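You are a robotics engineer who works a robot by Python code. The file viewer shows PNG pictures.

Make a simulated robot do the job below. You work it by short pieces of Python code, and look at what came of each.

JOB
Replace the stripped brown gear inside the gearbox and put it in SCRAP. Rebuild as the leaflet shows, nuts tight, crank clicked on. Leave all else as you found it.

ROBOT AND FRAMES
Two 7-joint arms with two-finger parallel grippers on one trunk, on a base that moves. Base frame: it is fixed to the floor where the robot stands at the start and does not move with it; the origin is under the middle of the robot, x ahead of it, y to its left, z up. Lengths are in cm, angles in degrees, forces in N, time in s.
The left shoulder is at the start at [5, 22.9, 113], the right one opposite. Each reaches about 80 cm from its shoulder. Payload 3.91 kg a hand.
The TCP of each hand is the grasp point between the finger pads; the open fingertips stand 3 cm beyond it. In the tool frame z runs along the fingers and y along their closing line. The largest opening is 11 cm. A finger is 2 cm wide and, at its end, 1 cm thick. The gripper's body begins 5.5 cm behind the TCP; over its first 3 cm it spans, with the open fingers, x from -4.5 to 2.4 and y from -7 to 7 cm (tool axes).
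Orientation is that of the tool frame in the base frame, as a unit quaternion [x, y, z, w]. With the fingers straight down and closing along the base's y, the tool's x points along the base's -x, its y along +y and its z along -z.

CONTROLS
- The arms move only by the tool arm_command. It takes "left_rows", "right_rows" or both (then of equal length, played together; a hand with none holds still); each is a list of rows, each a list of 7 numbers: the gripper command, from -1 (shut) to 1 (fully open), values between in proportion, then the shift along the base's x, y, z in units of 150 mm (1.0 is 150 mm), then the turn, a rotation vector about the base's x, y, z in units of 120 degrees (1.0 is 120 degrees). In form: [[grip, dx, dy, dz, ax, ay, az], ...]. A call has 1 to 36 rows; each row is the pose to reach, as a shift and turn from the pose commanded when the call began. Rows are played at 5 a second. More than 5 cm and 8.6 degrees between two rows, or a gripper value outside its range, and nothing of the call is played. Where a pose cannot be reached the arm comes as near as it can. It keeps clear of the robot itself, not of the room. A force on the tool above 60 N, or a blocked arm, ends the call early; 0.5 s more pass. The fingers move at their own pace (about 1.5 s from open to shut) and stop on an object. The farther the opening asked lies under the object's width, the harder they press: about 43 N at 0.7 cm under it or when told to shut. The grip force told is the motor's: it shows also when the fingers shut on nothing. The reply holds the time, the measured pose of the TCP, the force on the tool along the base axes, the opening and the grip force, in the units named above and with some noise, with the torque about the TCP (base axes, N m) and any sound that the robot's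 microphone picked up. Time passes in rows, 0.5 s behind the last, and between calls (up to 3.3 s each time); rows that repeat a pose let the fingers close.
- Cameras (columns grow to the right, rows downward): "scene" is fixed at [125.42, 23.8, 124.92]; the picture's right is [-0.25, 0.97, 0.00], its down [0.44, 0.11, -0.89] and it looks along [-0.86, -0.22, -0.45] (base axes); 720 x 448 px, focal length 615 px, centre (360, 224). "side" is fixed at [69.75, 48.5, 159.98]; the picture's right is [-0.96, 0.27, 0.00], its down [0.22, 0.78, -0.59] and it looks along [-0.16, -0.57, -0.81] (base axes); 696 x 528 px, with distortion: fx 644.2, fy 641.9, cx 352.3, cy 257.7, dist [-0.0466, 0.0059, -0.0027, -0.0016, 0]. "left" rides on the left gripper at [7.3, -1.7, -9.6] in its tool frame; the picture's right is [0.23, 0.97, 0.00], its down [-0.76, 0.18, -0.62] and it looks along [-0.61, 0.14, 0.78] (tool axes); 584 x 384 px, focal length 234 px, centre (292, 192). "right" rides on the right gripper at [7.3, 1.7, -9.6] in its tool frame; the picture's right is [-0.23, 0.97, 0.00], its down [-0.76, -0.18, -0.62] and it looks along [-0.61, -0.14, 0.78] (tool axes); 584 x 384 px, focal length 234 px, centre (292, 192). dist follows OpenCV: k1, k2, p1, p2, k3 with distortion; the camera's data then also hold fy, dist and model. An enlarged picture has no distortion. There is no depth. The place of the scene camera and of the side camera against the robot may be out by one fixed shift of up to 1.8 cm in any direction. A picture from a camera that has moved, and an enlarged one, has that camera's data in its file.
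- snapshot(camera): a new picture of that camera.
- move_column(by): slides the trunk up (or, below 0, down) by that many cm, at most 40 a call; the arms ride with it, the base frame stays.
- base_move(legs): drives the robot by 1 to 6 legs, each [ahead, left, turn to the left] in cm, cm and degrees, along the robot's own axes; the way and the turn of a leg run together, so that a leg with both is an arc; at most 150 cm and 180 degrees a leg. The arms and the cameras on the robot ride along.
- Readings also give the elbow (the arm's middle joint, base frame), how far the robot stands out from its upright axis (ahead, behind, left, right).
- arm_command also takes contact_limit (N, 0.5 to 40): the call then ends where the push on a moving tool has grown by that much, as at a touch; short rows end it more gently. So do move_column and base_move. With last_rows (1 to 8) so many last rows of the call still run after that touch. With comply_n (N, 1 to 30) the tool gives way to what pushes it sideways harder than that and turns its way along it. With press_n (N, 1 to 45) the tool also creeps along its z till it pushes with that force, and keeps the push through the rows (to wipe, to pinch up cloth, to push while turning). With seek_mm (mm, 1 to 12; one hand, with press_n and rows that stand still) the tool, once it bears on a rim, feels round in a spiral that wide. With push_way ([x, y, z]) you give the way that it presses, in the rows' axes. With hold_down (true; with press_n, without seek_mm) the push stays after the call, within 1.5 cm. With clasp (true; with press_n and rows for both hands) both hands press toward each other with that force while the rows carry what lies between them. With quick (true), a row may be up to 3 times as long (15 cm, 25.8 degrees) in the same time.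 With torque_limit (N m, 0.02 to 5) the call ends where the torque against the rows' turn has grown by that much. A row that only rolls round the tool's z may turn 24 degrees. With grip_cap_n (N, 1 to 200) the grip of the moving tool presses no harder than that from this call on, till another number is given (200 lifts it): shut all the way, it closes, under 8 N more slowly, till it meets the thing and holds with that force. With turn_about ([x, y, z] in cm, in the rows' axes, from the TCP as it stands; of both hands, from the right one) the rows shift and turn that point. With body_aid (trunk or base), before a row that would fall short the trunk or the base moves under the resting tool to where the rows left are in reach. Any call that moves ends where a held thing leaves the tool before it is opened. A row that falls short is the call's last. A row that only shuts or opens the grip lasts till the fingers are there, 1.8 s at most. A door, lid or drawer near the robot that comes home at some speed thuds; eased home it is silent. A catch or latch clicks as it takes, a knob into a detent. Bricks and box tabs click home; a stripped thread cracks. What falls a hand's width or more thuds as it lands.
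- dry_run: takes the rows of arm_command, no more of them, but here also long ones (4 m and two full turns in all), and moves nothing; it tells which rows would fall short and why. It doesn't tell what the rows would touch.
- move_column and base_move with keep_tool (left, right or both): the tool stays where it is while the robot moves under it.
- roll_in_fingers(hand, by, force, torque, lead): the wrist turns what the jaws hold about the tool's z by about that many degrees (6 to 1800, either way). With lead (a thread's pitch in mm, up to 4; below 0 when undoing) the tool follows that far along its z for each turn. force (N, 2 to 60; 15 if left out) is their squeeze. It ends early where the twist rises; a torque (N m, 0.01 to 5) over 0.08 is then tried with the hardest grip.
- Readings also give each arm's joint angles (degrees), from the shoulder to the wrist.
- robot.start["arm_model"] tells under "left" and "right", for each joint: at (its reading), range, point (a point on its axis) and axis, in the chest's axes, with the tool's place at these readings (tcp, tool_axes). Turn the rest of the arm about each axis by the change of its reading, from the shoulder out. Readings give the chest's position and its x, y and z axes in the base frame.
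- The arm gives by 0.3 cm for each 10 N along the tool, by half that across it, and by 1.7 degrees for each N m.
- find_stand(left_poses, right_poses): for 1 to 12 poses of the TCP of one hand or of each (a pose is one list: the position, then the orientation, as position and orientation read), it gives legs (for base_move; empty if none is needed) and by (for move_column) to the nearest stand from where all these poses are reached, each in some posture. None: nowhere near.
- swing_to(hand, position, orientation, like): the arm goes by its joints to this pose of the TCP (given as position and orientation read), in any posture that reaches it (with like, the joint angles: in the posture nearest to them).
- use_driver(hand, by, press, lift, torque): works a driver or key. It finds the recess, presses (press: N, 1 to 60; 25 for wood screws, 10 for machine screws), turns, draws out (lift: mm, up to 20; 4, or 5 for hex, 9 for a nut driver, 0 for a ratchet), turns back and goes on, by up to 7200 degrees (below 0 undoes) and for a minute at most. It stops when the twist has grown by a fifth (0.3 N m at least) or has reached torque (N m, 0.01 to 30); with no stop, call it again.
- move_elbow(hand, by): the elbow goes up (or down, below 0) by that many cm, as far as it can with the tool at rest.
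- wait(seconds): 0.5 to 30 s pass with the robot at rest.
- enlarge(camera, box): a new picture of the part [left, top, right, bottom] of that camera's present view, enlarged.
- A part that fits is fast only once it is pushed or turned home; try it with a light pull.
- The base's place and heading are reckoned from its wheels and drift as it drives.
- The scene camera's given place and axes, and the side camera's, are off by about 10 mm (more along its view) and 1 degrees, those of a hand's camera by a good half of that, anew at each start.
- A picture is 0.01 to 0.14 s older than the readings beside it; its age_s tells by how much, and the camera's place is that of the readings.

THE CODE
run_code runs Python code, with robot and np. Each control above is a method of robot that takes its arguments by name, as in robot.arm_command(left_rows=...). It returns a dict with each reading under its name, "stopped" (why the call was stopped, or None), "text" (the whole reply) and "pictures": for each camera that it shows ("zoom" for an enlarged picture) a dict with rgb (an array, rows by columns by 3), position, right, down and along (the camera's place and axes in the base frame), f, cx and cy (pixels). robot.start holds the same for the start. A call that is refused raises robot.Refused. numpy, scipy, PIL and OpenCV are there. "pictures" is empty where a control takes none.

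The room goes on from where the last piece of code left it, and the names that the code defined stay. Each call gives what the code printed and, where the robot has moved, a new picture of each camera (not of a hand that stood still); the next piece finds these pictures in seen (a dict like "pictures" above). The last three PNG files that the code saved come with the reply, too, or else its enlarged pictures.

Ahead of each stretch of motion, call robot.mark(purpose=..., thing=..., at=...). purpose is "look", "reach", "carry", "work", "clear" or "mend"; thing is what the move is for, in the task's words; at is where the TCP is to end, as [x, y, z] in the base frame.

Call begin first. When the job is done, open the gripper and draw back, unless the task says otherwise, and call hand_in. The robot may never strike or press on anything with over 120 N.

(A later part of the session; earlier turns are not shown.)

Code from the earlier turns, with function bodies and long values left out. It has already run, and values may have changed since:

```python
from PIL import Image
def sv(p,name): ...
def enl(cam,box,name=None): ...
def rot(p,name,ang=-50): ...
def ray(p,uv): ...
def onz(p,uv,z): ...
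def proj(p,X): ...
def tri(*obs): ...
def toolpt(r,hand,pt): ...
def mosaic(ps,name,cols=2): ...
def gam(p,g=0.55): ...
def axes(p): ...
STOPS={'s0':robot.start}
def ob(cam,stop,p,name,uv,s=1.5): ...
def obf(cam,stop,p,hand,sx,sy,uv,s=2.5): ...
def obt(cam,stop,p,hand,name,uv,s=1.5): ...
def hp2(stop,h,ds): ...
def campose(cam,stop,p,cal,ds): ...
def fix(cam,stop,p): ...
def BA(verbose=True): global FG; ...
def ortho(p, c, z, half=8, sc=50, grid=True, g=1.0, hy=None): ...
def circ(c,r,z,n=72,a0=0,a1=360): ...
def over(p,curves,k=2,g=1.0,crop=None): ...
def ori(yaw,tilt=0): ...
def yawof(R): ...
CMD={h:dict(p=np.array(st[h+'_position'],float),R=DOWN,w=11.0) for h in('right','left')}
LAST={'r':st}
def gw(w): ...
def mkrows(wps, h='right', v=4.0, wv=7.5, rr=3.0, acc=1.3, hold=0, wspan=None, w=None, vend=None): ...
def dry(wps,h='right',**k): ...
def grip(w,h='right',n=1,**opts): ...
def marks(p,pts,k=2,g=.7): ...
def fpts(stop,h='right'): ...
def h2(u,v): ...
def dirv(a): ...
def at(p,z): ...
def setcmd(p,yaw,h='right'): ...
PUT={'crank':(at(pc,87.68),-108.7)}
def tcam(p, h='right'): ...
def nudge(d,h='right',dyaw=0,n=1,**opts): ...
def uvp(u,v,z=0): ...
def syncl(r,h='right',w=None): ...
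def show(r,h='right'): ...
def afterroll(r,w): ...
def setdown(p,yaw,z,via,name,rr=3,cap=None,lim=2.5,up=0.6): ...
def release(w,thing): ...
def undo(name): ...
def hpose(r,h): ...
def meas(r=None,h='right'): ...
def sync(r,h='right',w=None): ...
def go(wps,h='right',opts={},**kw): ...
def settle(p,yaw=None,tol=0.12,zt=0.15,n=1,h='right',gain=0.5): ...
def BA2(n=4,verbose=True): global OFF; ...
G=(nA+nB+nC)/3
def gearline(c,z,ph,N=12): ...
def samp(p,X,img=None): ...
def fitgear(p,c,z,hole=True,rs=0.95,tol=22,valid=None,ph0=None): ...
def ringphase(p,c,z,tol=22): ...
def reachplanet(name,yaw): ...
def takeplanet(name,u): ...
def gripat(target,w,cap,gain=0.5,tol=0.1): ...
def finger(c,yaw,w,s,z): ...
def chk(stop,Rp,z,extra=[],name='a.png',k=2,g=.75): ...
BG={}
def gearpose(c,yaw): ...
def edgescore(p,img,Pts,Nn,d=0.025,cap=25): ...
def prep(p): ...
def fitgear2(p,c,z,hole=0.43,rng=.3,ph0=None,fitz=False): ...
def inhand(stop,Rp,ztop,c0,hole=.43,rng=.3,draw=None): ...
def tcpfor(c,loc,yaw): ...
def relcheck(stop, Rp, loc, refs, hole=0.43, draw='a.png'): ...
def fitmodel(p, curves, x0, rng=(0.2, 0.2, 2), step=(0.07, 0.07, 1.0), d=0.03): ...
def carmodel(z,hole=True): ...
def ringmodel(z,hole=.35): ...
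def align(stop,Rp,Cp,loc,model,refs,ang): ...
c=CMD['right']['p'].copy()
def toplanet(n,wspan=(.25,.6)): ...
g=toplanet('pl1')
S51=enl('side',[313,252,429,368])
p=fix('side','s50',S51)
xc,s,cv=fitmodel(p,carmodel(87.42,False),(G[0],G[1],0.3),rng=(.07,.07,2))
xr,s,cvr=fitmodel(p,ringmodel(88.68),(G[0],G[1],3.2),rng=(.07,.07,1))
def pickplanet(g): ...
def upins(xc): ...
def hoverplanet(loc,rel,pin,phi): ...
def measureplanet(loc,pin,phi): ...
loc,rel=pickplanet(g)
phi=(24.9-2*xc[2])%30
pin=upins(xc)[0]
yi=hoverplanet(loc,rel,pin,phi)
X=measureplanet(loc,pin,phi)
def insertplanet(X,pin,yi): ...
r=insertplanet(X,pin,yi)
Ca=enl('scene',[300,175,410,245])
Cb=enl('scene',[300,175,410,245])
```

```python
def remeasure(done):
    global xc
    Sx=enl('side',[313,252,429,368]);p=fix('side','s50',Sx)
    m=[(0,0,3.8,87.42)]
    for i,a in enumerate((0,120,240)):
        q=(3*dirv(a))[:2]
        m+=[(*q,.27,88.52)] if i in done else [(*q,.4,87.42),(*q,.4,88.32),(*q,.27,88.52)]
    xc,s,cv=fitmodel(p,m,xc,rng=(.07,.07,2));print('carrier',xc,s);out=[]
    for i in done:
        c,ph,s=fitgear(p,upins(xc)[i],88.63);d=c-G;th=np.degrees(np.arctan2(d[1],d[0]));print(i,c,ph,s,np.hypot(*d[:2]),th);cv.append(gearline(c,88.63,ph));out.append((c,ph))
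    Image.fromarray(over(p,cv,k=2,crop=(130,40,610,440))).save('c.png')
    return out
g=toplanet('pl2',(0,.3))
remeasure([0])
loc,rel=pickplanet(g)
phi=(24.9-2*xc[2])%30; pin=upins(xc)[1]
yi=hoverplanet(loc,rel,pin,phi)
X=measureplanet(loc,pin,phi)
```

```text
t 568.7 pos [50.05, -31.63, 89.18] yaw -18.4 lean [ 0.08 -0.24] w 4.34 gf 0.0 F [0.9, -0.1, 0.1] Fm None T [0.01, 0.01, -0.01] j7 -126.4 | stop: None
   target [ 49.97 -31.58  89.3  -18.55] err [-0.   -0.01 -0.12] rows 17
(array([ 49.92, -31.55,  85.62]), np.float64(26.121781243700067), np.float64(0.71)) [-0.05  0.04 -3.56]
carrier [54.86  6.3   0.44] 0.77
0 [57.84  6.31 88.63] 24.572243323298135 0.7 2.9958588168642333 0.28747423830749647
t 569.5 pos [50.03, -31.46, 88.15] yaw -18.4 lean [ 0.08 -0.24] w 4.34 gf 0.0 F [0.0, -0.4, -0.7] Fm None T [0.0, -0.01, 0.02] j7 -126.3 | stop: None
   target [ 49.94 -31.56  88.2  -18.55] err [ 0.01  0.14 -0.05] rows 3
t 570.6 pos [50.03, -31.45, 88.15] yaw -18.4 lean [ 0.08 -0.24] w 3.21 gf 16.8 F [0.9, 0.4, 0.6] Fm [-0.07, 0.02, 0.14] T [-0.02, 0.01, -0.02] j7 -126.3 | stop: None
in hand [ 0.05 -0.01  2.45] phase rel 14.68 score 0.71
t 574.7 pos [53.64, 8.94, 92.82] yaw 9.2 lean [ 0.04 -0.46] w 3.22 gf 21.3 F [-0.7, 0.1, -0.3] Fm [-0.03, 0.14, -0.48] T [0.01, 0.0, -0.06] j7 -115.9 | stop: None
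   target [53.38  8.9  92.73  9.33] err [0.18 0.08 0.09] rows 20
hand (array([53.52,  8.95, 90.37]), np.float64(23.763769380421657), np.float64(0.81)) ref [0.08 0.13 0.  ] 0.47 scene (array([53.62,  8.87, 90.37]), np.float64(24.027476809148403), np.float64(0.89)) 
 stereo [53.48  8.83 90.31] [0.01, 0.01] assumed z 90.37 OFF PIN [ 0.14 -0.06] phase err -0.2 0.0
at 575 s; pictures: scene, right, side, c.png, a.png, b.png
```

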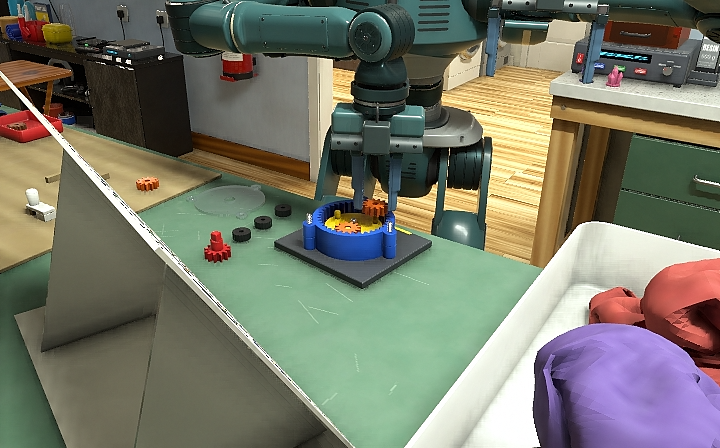

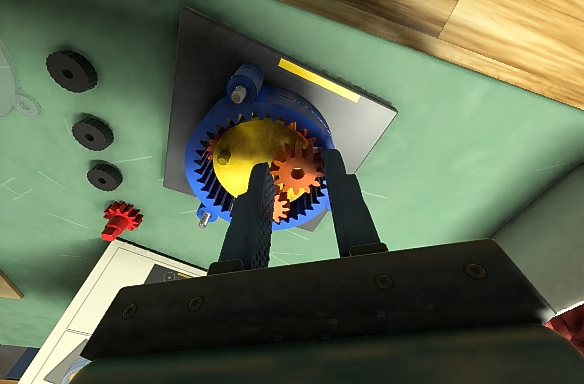

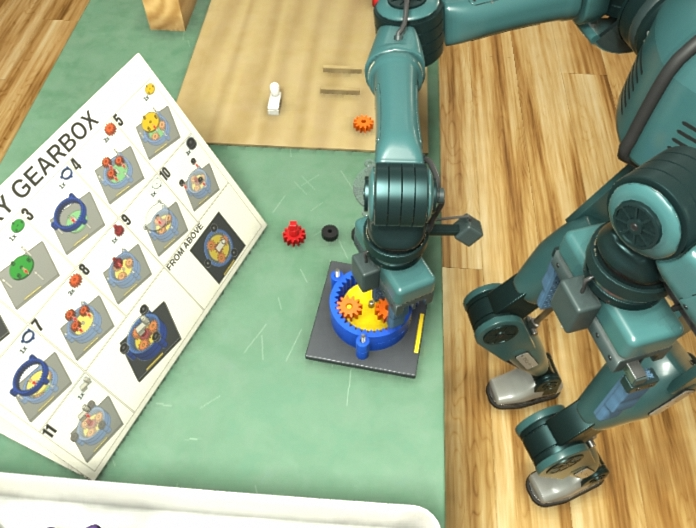

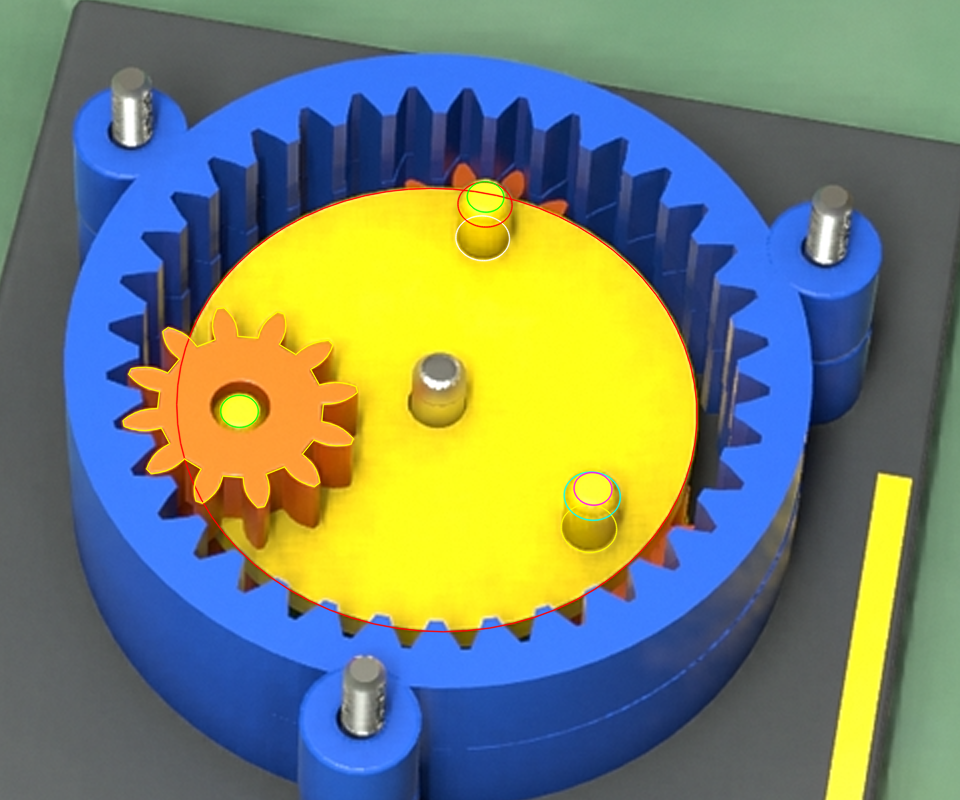

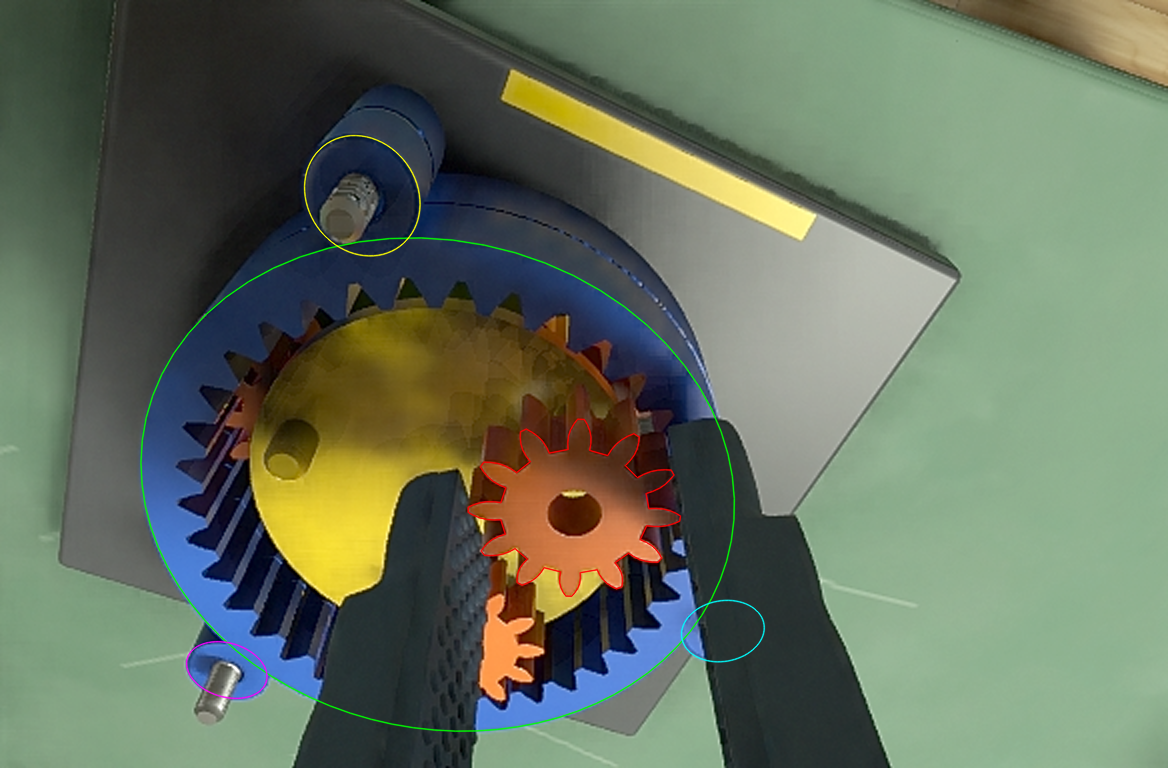

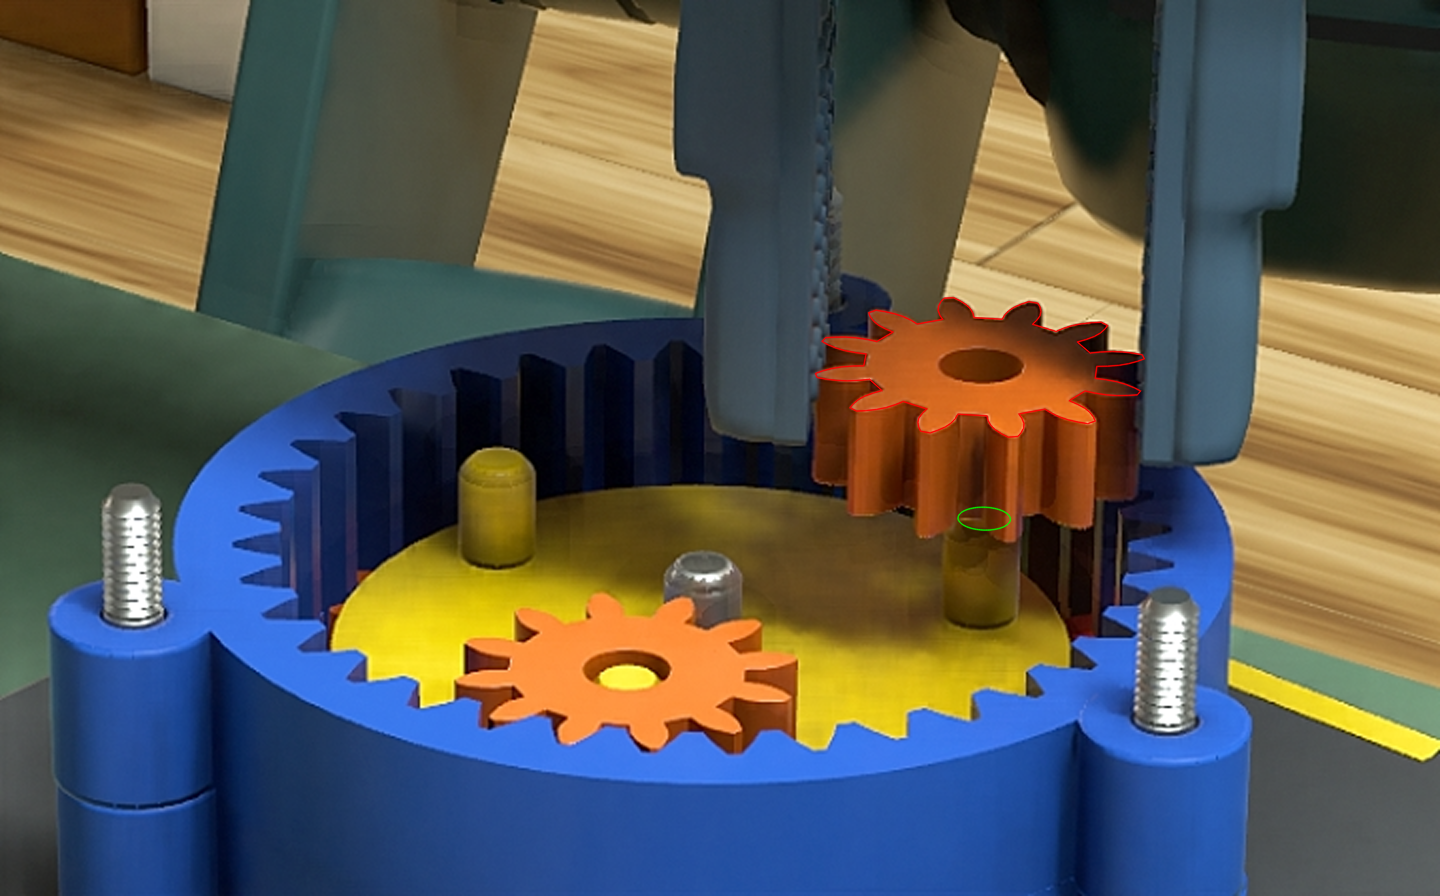

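```python
r=insertplanet(X,pin,yi)
Ca=enl('scene',[300,175,410,245])
if meas()[2]<91.9:
    release(3.9,'upper planet gear')
Cb=enl('scene',[300,175,410,245]);Rb=enl('right',[210,80,390,220],'a.png');mosaic([Ca,Cb],'b.png')
```

```text
t 576.2 pos [53.42, 8.89, 91.71] yaw 9.2 lean [ 0.04 -0.46] w 3.22 gf 21.0 F [-1.4, -0.6, -0.5] Fm None T [-0.01, 0.01, -0.02] j7 -115.8 | stop: None
   target [53.35  8.97 91.68  9.33] err [-0.01 -0.04  0.03] rows 6
t 576.8 pos [53.42, 8.89, 91.69] yaw 9.2 lean [ 0.04 -0.46] w 3.9 gf 0.0 F [-0.3, -0.1, 0.6] Fm [-0.22, 0.39, 0.07] T [0.03, 0.01, -0.01] j7 -115.8 | stop: None
at 577 s; pictures: scene, right, side, a.png, b.png
```

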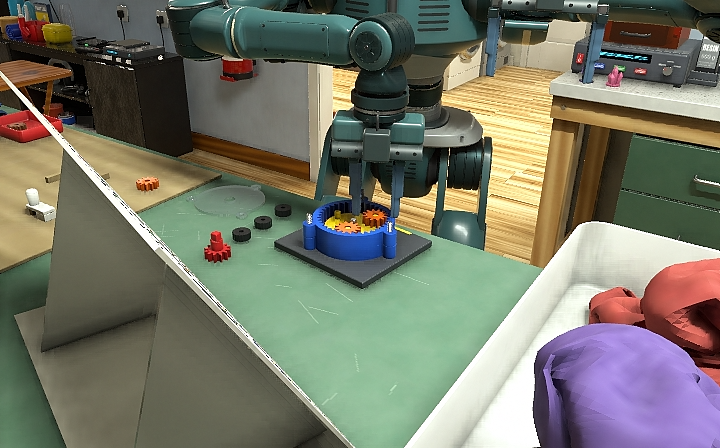

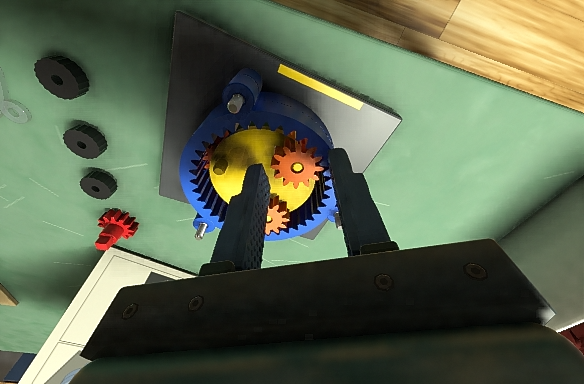

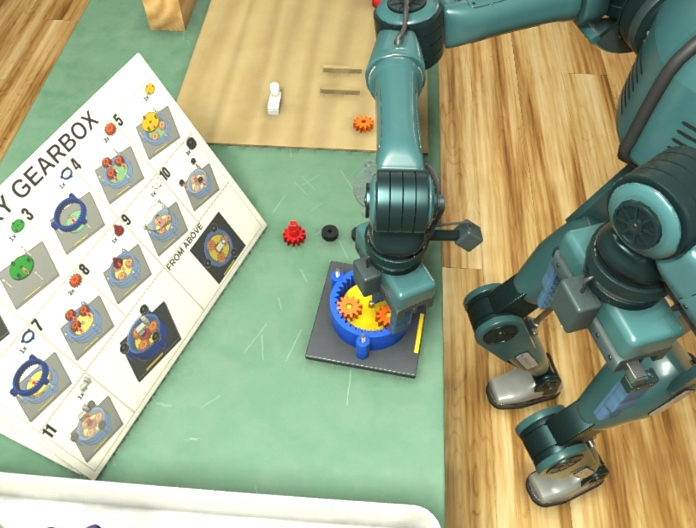

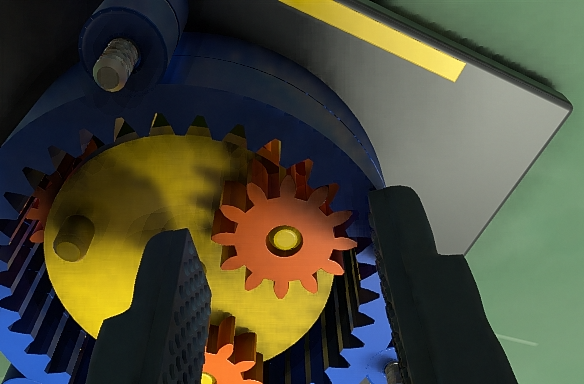

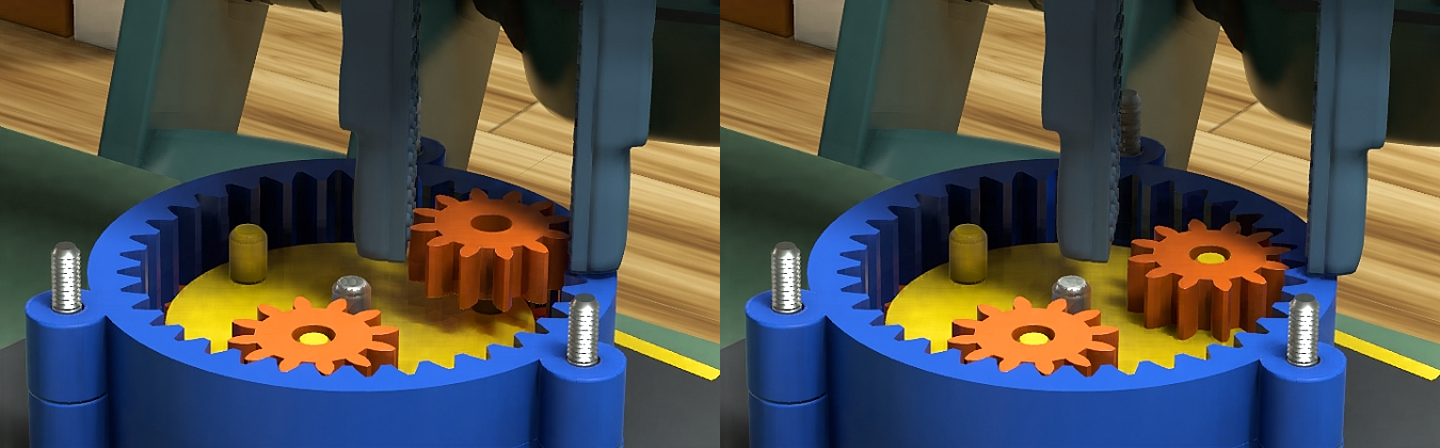

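```python
g=toplanet('pl3',(0,.3))
remeasure([0,1])
loc,rel=pickplanet(g)
phi=(24.9-2*xc[2])%30; pin=upins(xc)[2]
yi=hoverplanet(loc,rel,pin,phi)
X=measureplanet(loc,pin,phi)
```

```text
t 580.5 pos [45.52, -30.08, 89.41] yaw -19.1 lean [-0.06 -0.34] w 4.36 gf 0.0 F [0.0, 0.4, 0.4] Fm None T [-0.05, 0.0, -0.03] j7 -119.5 | stop: None
   target [ 45.45 -29.98  89.3  -19.  ] err [-0.01 -0.06  0.11] rows 18
(array([ 45.4 , -29.98,  85.76]), np.float64(25.80410775446227), np.float64(0.69)) [-0.04  0.06 -3.65]
carrier [54.86  6.29  0.59] 0.79
0 [57.84  6.31 88.63] 24.73995565071509 0.7 2.995550122522607 0.23581829744202573
1 [53.33  8.84 88.63] 23.882900201515255 0.72 2.9585035996417064 120.8762878848005
t 581.4 pos [45.49, -30.03, 88.19] yaw -19.1 lean [-0.06 -0.34] w 4.36 gf 0.0 F [-0.2, -1.0, 0.1] Fm None T [0.02, -0.01, 0.02] j7 -119.4 | stop: None
   target [ 45.42 -29.96  88.2  -19.  ] err [-0.01 -0.03 -0.01] rows 3
t 582.5 pos [45.49, -30.02, 88.2] yaw -19.1 lean [-0.06 -0.34] w 3.23 gf 16.3 F [0.1, -0.6, 0.6] Fm [-0.09, -0.13, 0.17] T [0.0, 0.04, -0.01] j7 -119.4 | stop: None
in hand [-0.01 -0.02  2.5 ] phase rel 14.91 score 0.67
t 586.2 pos [53.49, 3.66, 92.88] yaw 8.8 lean [ 0.16 -0.56] w 3.21 gf 21.0 F [1.0, 0.1, 0.0] Fm [0.04, 0.24, -0.02] T [0.01, -0.01, 0.03] j7 -116.4 | stop: None
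   target [53.37  3.7  92.78  8.82] err [0.04 0.   0.1 ] rows 18
hand (array([53.43,  3.66, 90.38]), np.float64(23.746091084864062), np.float64(0.82)) ref [0.03 0.08 0.  ] 0.56 scene (array([53.42,  3.61, 90.38]), np.float64(23.8210534161745), np.float64(0.83)) 
 stereo [53.4   3.59 90.37] [0.02, 0.02] assumed z 90.38 OFF PIN [ 0.02 -0.09] phase err 0.0 0.1
at 586 s; pictures: scene, right, side, c.png, a.png, b.png
```

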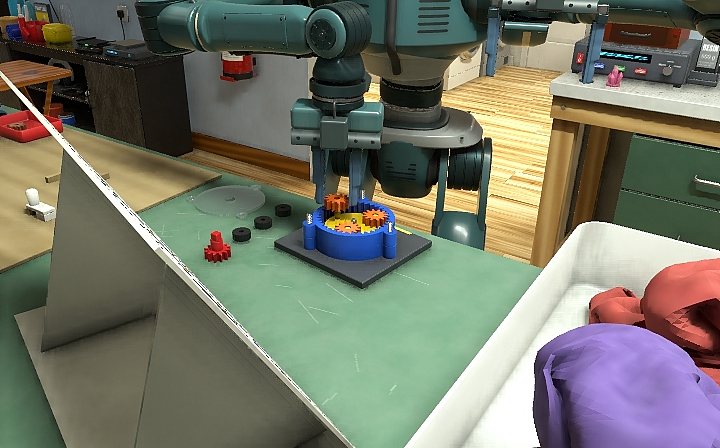

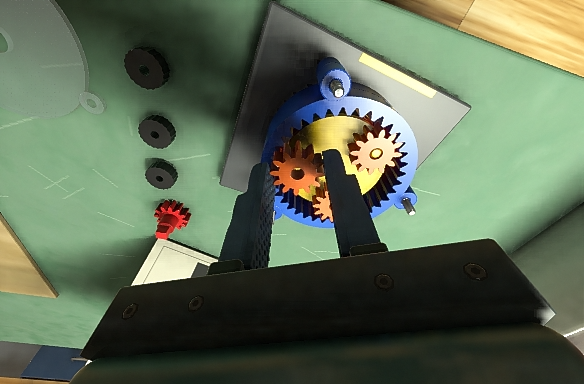

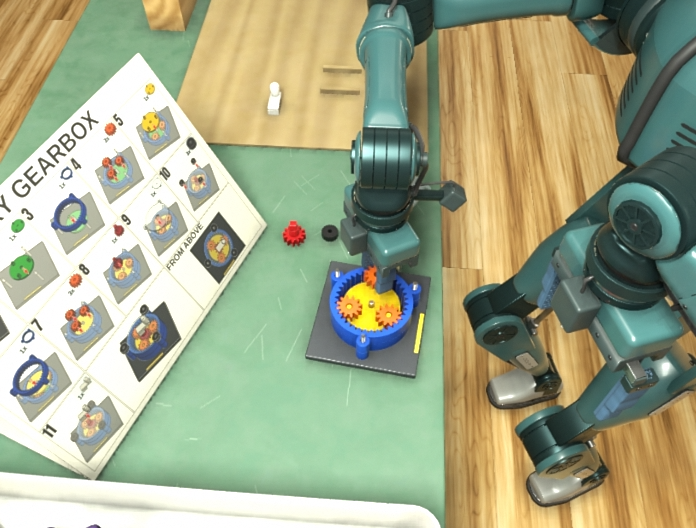

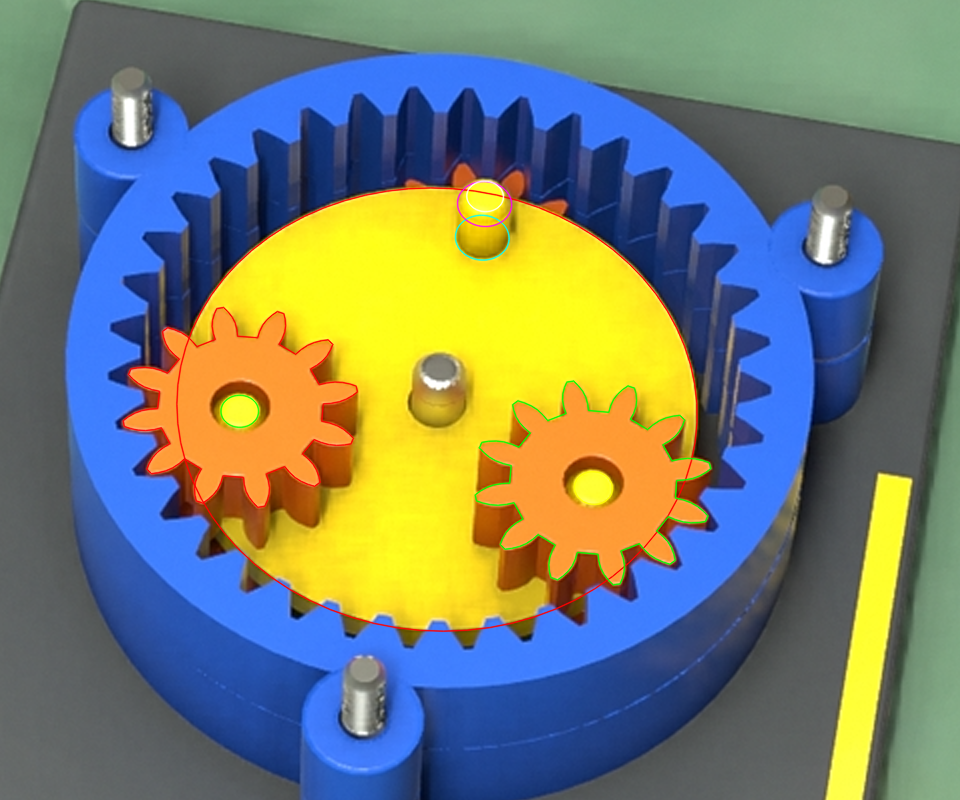

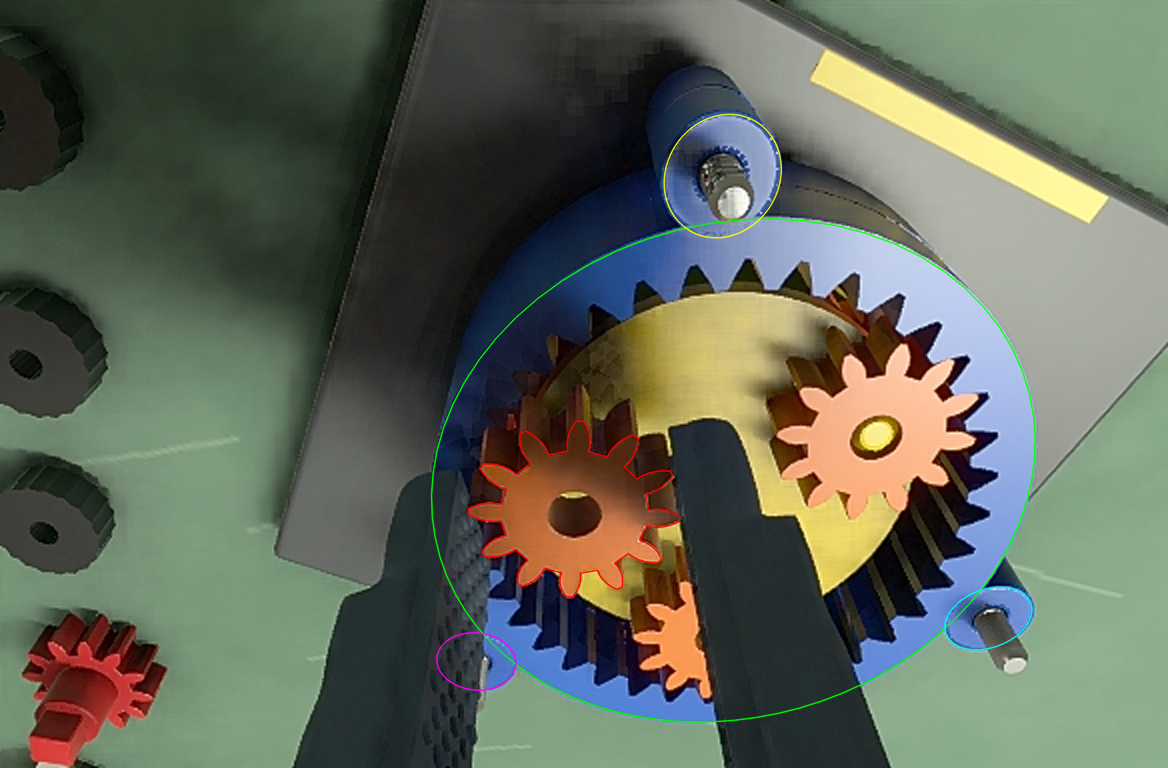

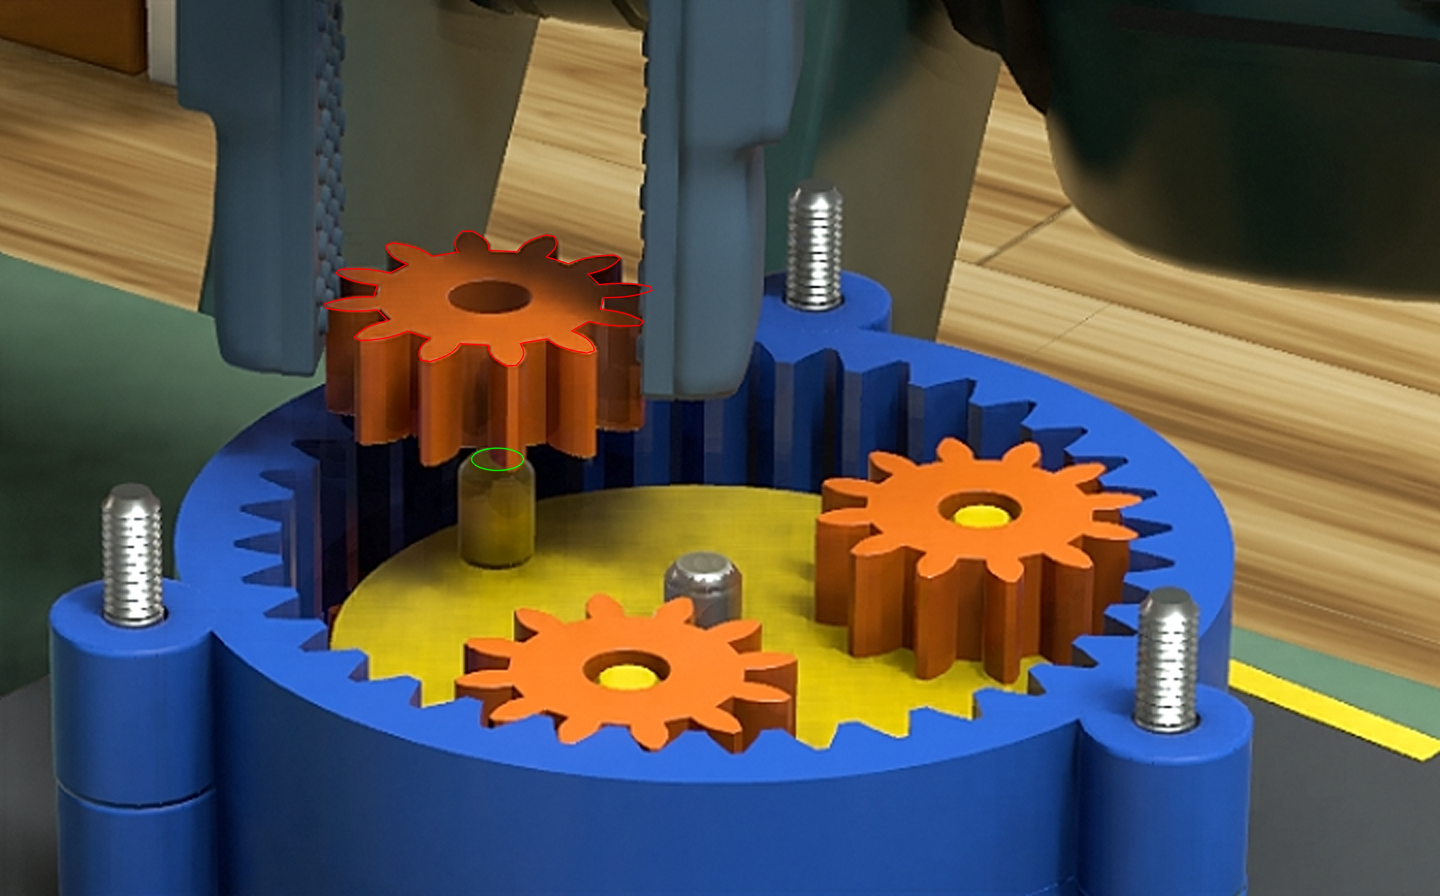

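```python
r=insertplanet(X,pin,yi)
Ca=enl('scene',[300,175,410,245])
if meas()[2]<91.9:
    release(3.9,'upper planet gear')
Cb=enl('scene',[300,175,410,245]);Rb=enl('right',[230,80,410,220],'a.png');mosaic([Ca,Cb],'b.png')
```

```text
t 587.7 pos [53.41, 3.68, 91.65] yaw 8.8 lean [ 0.04 -0.57] w 3.21 gf 21.0 F [-0.2, 0.5, 0.6] Fm None T [-0.03, -0.01, 0.0] j7 -116.4 | stop: None
   target [53.37  3.76 91.68  8.82] err [-0.04 -0.04 -0.03] rows 6
t 588.3 pos [53.4, 3.69, 91.65] yaw 8.8 lean [ 0.05 -0.69] w 3.91 gf 0.0 F [-0.3, 0.5, 1.0] Fm [-0.06, 0.3, 2.35] T [-0.05, -0.01, 0.07] j7 -116.3 | stop: None
at 588 s; pictures: scene, right, side, a.png, b.png
```

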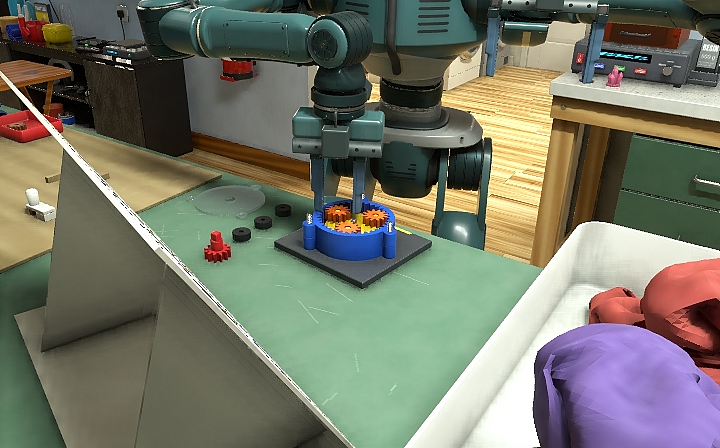

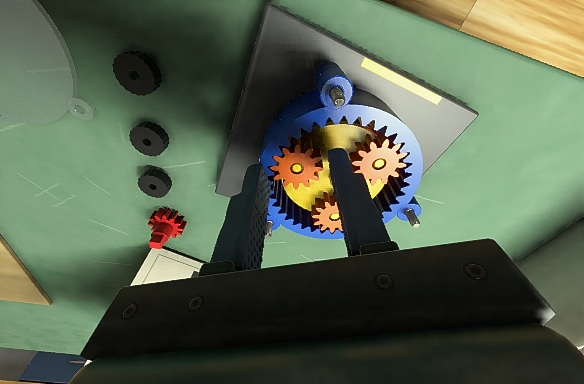

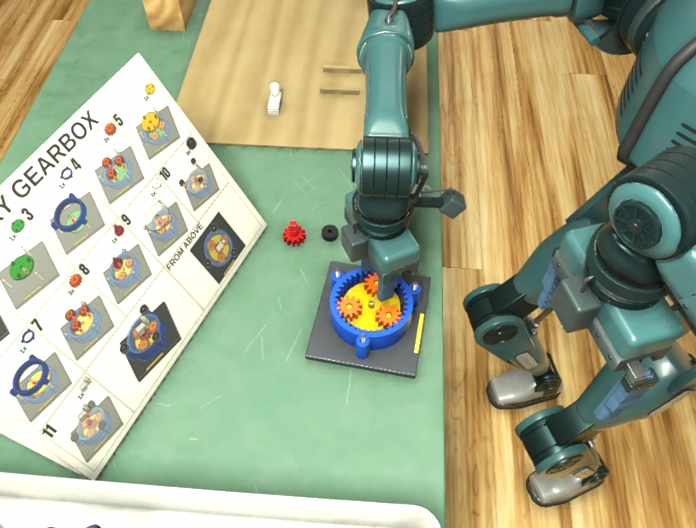

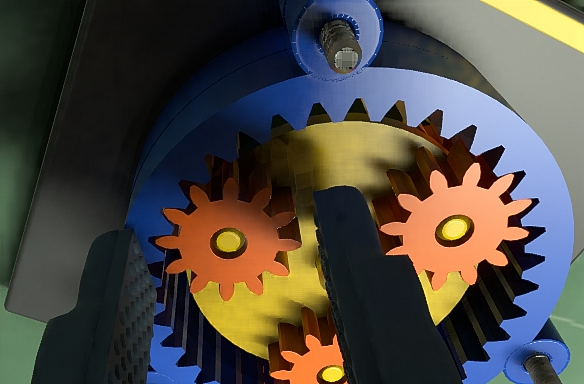

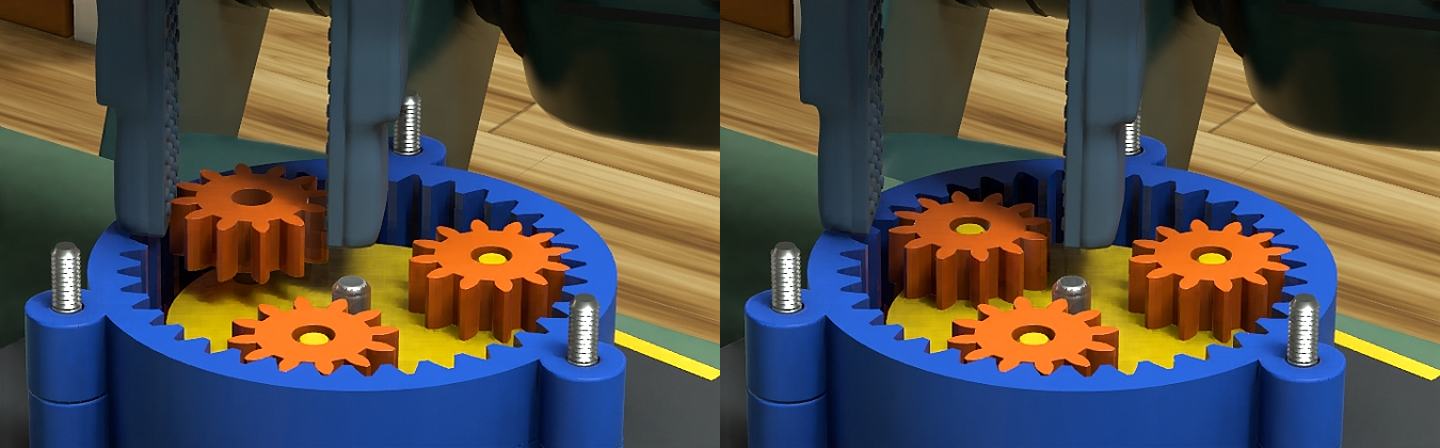

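```python
ps=PUT['sun'][0]+[.07,.03,0]
robot.mark(purpose='reach',thing='red sun gear',at=at(ps,89.8).tolist())
c=CMD['right']['p'].copy();y0=CMD['right']['yaw']
r=go([(at(c,96.5),y0),(at(ps,95.5),-18.5),(at(ps,91.2),-18.5)],rr=[2,2.2],vend=.6,hold=1,w=2.6,wspan=(.2,.6),opts=dict(grip_cap_n=200))
STOPS['s60']=r;R60=enl('right',[220,90,380,210]);p=fix('right','s60',R60)
g,z=max(((fitgear2(p,ps,z,hole=0,rng=.24,ph0=11.4),z) for z in(85.1,85.18,85.26,85.34)),key=lambda q:q[0][2]);print(g,g[0]-meas())
def square(c,a,h,z): return np.array([at(c,z)+h*2**.5*dirv(a+45+90*k) for k in range(5)])
Image.fromarray(over(p,[gearline(g[0],z,g[1]),square(g[0],g[1],.5,z+2.32)],k=2,g=.75)).save('a.png')
ups=remeasure([0,1,2])
sig=[(2*(np.degrees(np.arctan2(*(c-G)[1::-1])))-ph+15+15)%30-15 for c,ph in ups];print(sig)
```

```text
t 590.6 pos [61.72, -10.01, 91.06] yaw -18.4 lean [-0.19 -0.43] w 2.58 gf 0.1 F [0.6, 0.7, -0.4] Fm None T [-0.01, -0.01, 0.04] j7 -113.2 | stop: None
   target [ 61.71 -10.04  91.2  -18.5 ] err [-0.07  0.07 -0.14] rows 11
(array([61.76, -9.95, 85.1 ]), np.float64(11.06761015168261), np.float64(0.73)) [ 0.12  0.02 -5.96]
carrier [54.86  6.32  0.17] 0.82
0 [57.84  6.31 88.63] 24.27759813635567 0.71 2.99409135993377 0.22515680384368952
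1 [53.34  8.87 88.63] 23.56598729754051 0.71 2.9750319975256114 120.29492039742955
2 [53.37  3.72 88.63] 24.80650865282974 0.68 2.971994683855716 -119.78647704284062
[np.float64(-8.827284528668294), np.float64(-7.9761465026814165), np.float64(-9.379462738510995)]
at 591 s; pictures: scene, right, side, a.png, c.png
```

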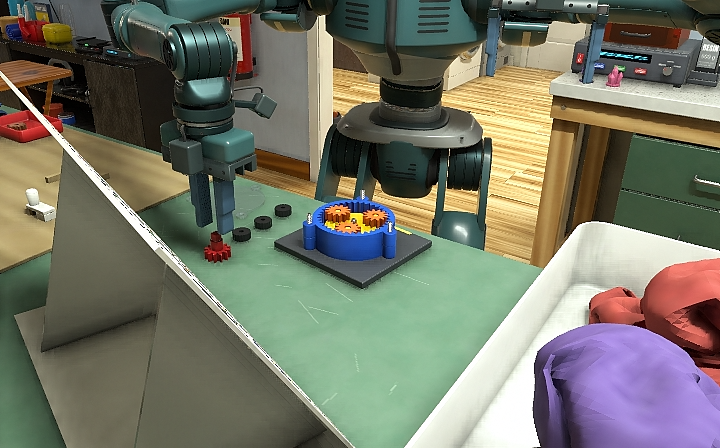

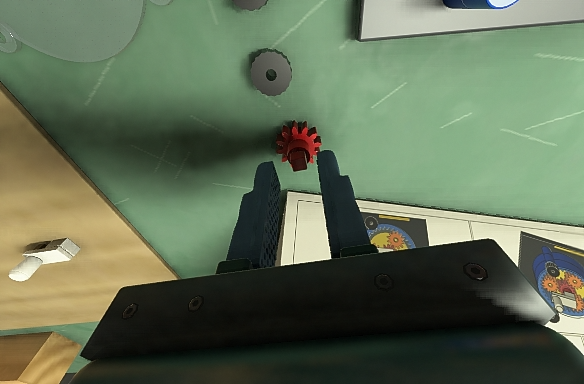

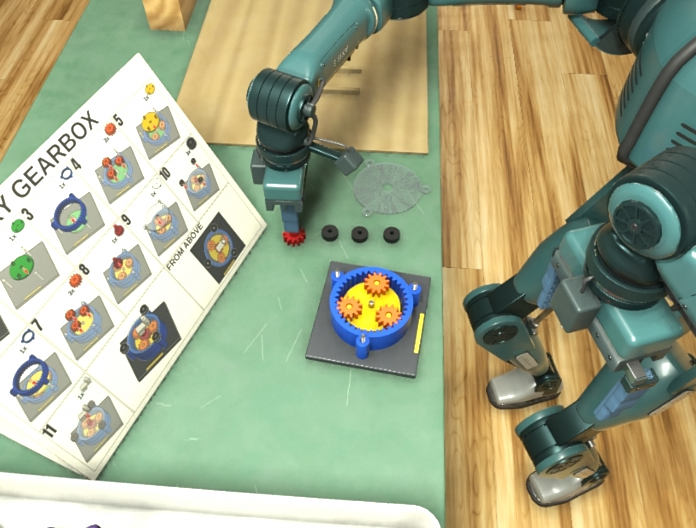

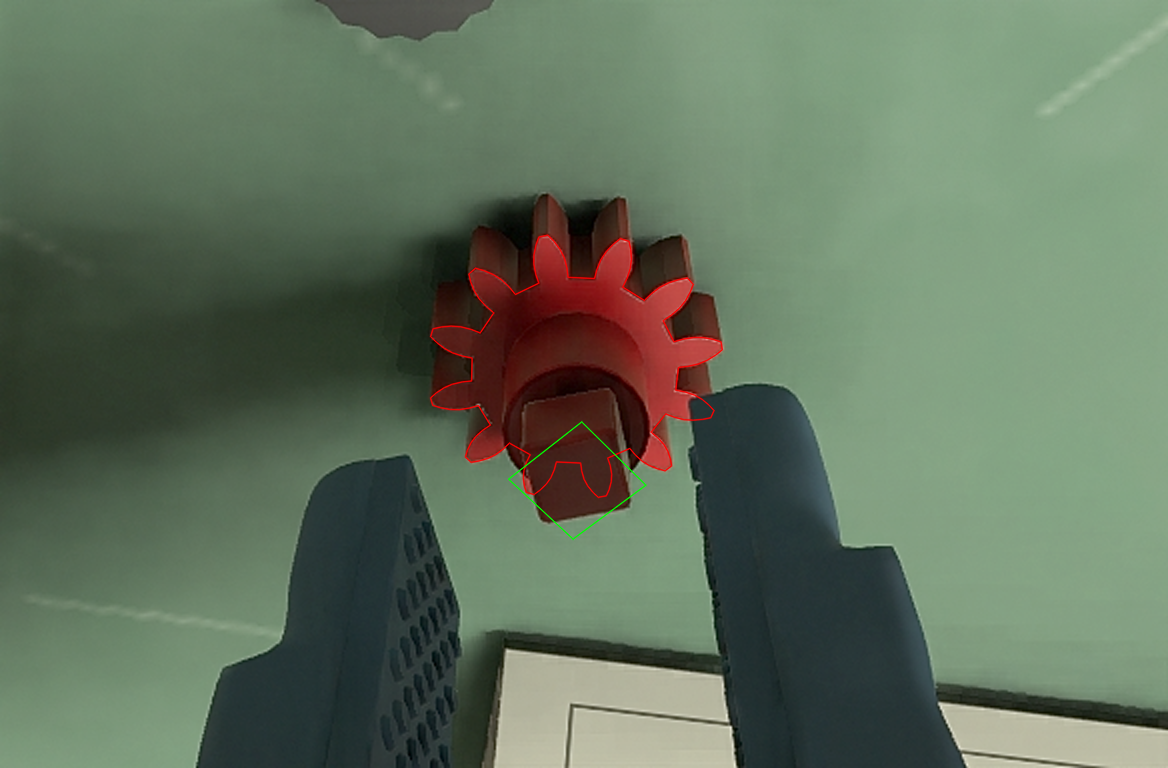

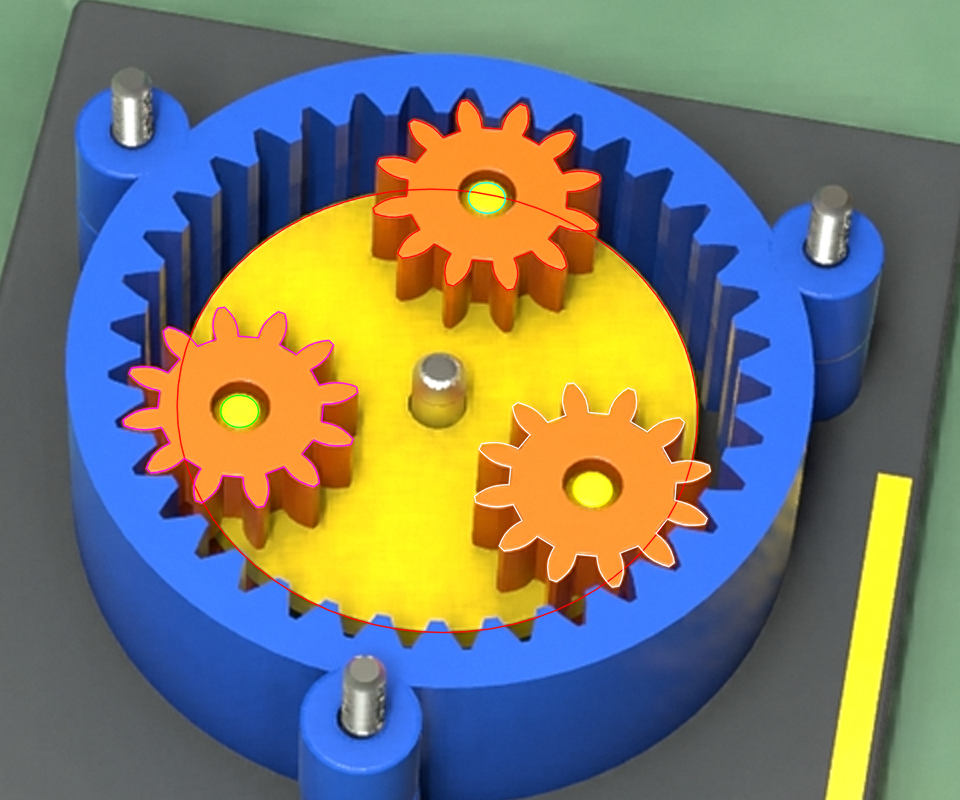

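```python
d=at(g[0]-meas(),0)*0.5; c=CMD['right']['p'].copy()
r=go([(at(c+d,89.8),-18.6)],v=.6,acc=.5,vend=.35)
r=grip(0,grip_cap_n=25); assert .8<r['right_width']<1.1
STOPS['s61']=r;R61=enl('right',[220,90,380,210])
locS,relS=inhand('s61',R61,85.2,g[0],hole=0,rng=.18)
relS=(relS+15)%30-15
sg=-8.7; yi=-38.7-relS; tp=tcpfor(G,locS,yi)
robot.mark(purpose='carry',thing='red sun gear',at=at(tp,93.2).tolist())
c=CMD['right']['p'].copy()
r=go([(at(c,98.3),-18.6),(at(tp,98.6),yi),(at(tp,88.68+1.2+.35+locS[2]),yi)],rr=[3,1.6],vend=.5,hold=2)
def measuresun():
    r=LAST['r'];k='p%d'%len(STOPS);STOPS[k]=r
    Rp=enl('right',[200,50,400,230]);Cp=enl('scene',[300,175,410,245])
    p=fix('right',k,Rp);t,R=hp2(k,'right',{});top=t+R@locS
    g=fitgear2(p,top,top[2],hole=0,rng=.12,ph0=sg%30)
    q=fitgear2(p,ups[1][0],88.63,rng=.18,ph0=ups[1][1]);e=at(q[0]-ups[1][0],0)
    xq,sq,cvr=fitmodel(p,[(0,0,5.4,88.68)]+[(*(6*dirv(a))[:2],.18,90.02) for a in(180,60,-60)],(G[0],G[1],3.2),rng=(.21,.21,0));e2=at(xq,0)-at(G,0);print(e,q[2],e2,sq)
    e=(e+e2)/2
    p2=dict(p);p2['position']=p['position']-e
    pc_=fix('scene',k,Cp);g2=fitgear2(pc_,g[0]-e,top[2],hole=0,rng=.18,ph0=sg%30)
    X,err=tri((p2,proj(p,g[0])),(pc_,proj(pc_,g2[0])))
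    print('hand',g,'scene',g2,'\n stereo',X,err,'assumed z',round(top[2],2),'OFF PIN',(X-G)[:2])
    Image.fromarray(over(p,[gearline(g[0],top[2],g[1]),gearline(q[0],88.63,q[1])]+cvr,k=2,g=.75)).save('a.png')
    Image.fromarray(over(pc_,[gearline(X,X[2],g2[1]),circ(G,.25,88.35)],k=2,g=.9)).save('b.png')
    return X
X=measuresun()
```

```text
t 591.5 pos [61.86, -10.09, 89.95] yaw -18.2 lean [-0.2  -0.55] w 2.58 gf 0.1 F [0.6, 0.7, 0.7] Fm None T [0.01, -0.01, -0.05] j7 -113.6 | stop: None
   target [ 61.74 -10.01  89.8  -18.6 ] err [ 0.04 -0.04  0.15] rows 3
t 592.7 pos [61.87, -10.14, 89.95] yaw -18.5 lean [-0.24 -0.08] w 0.87 gf 27.7 F [0.0, 0.8, -0.5] Fm [-0.13, 0.15, 0.26] T [0.01, -0.01, -0.03] j7 -113.5 | stop: None
in hand [-0.05 -0.01  4.75] phase rel 29.87 score 0.53
t 595.6 pos [54.91, 6.29, 94.86] yaw -38.3 lean [-0.47  0.04] w 0.87 gf 27.0 F [0.2, 0.6, 0.2] Fm [0.04, 0.22, -0.43] T [0.0, -0.01, -0.01] j7 -71.5 | stop: None
   target [ 54.81   6.34  94.98 -38.57] err [ 0.02 -0.01 -0.12] rows 14
[0.02 0.07 0.  ] 0.91 [0.04 0.03 0.  ] 0.63
hand (array([54.83,  6.31, 90.11]), np.float64(21.956587247929473), np.float64(0.45)) scene (array([54.62,  6.31, 90.11]), np.float64(20.646441029916478), np.float64(0.34)) 
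 stereo [54.77  6.32 90.19] [0.03, 0.03] assumed z 90.11 OFF PIN [-0.08  0.02]
at 596 s; pictures: scene, right, side, a.png, b.png
```

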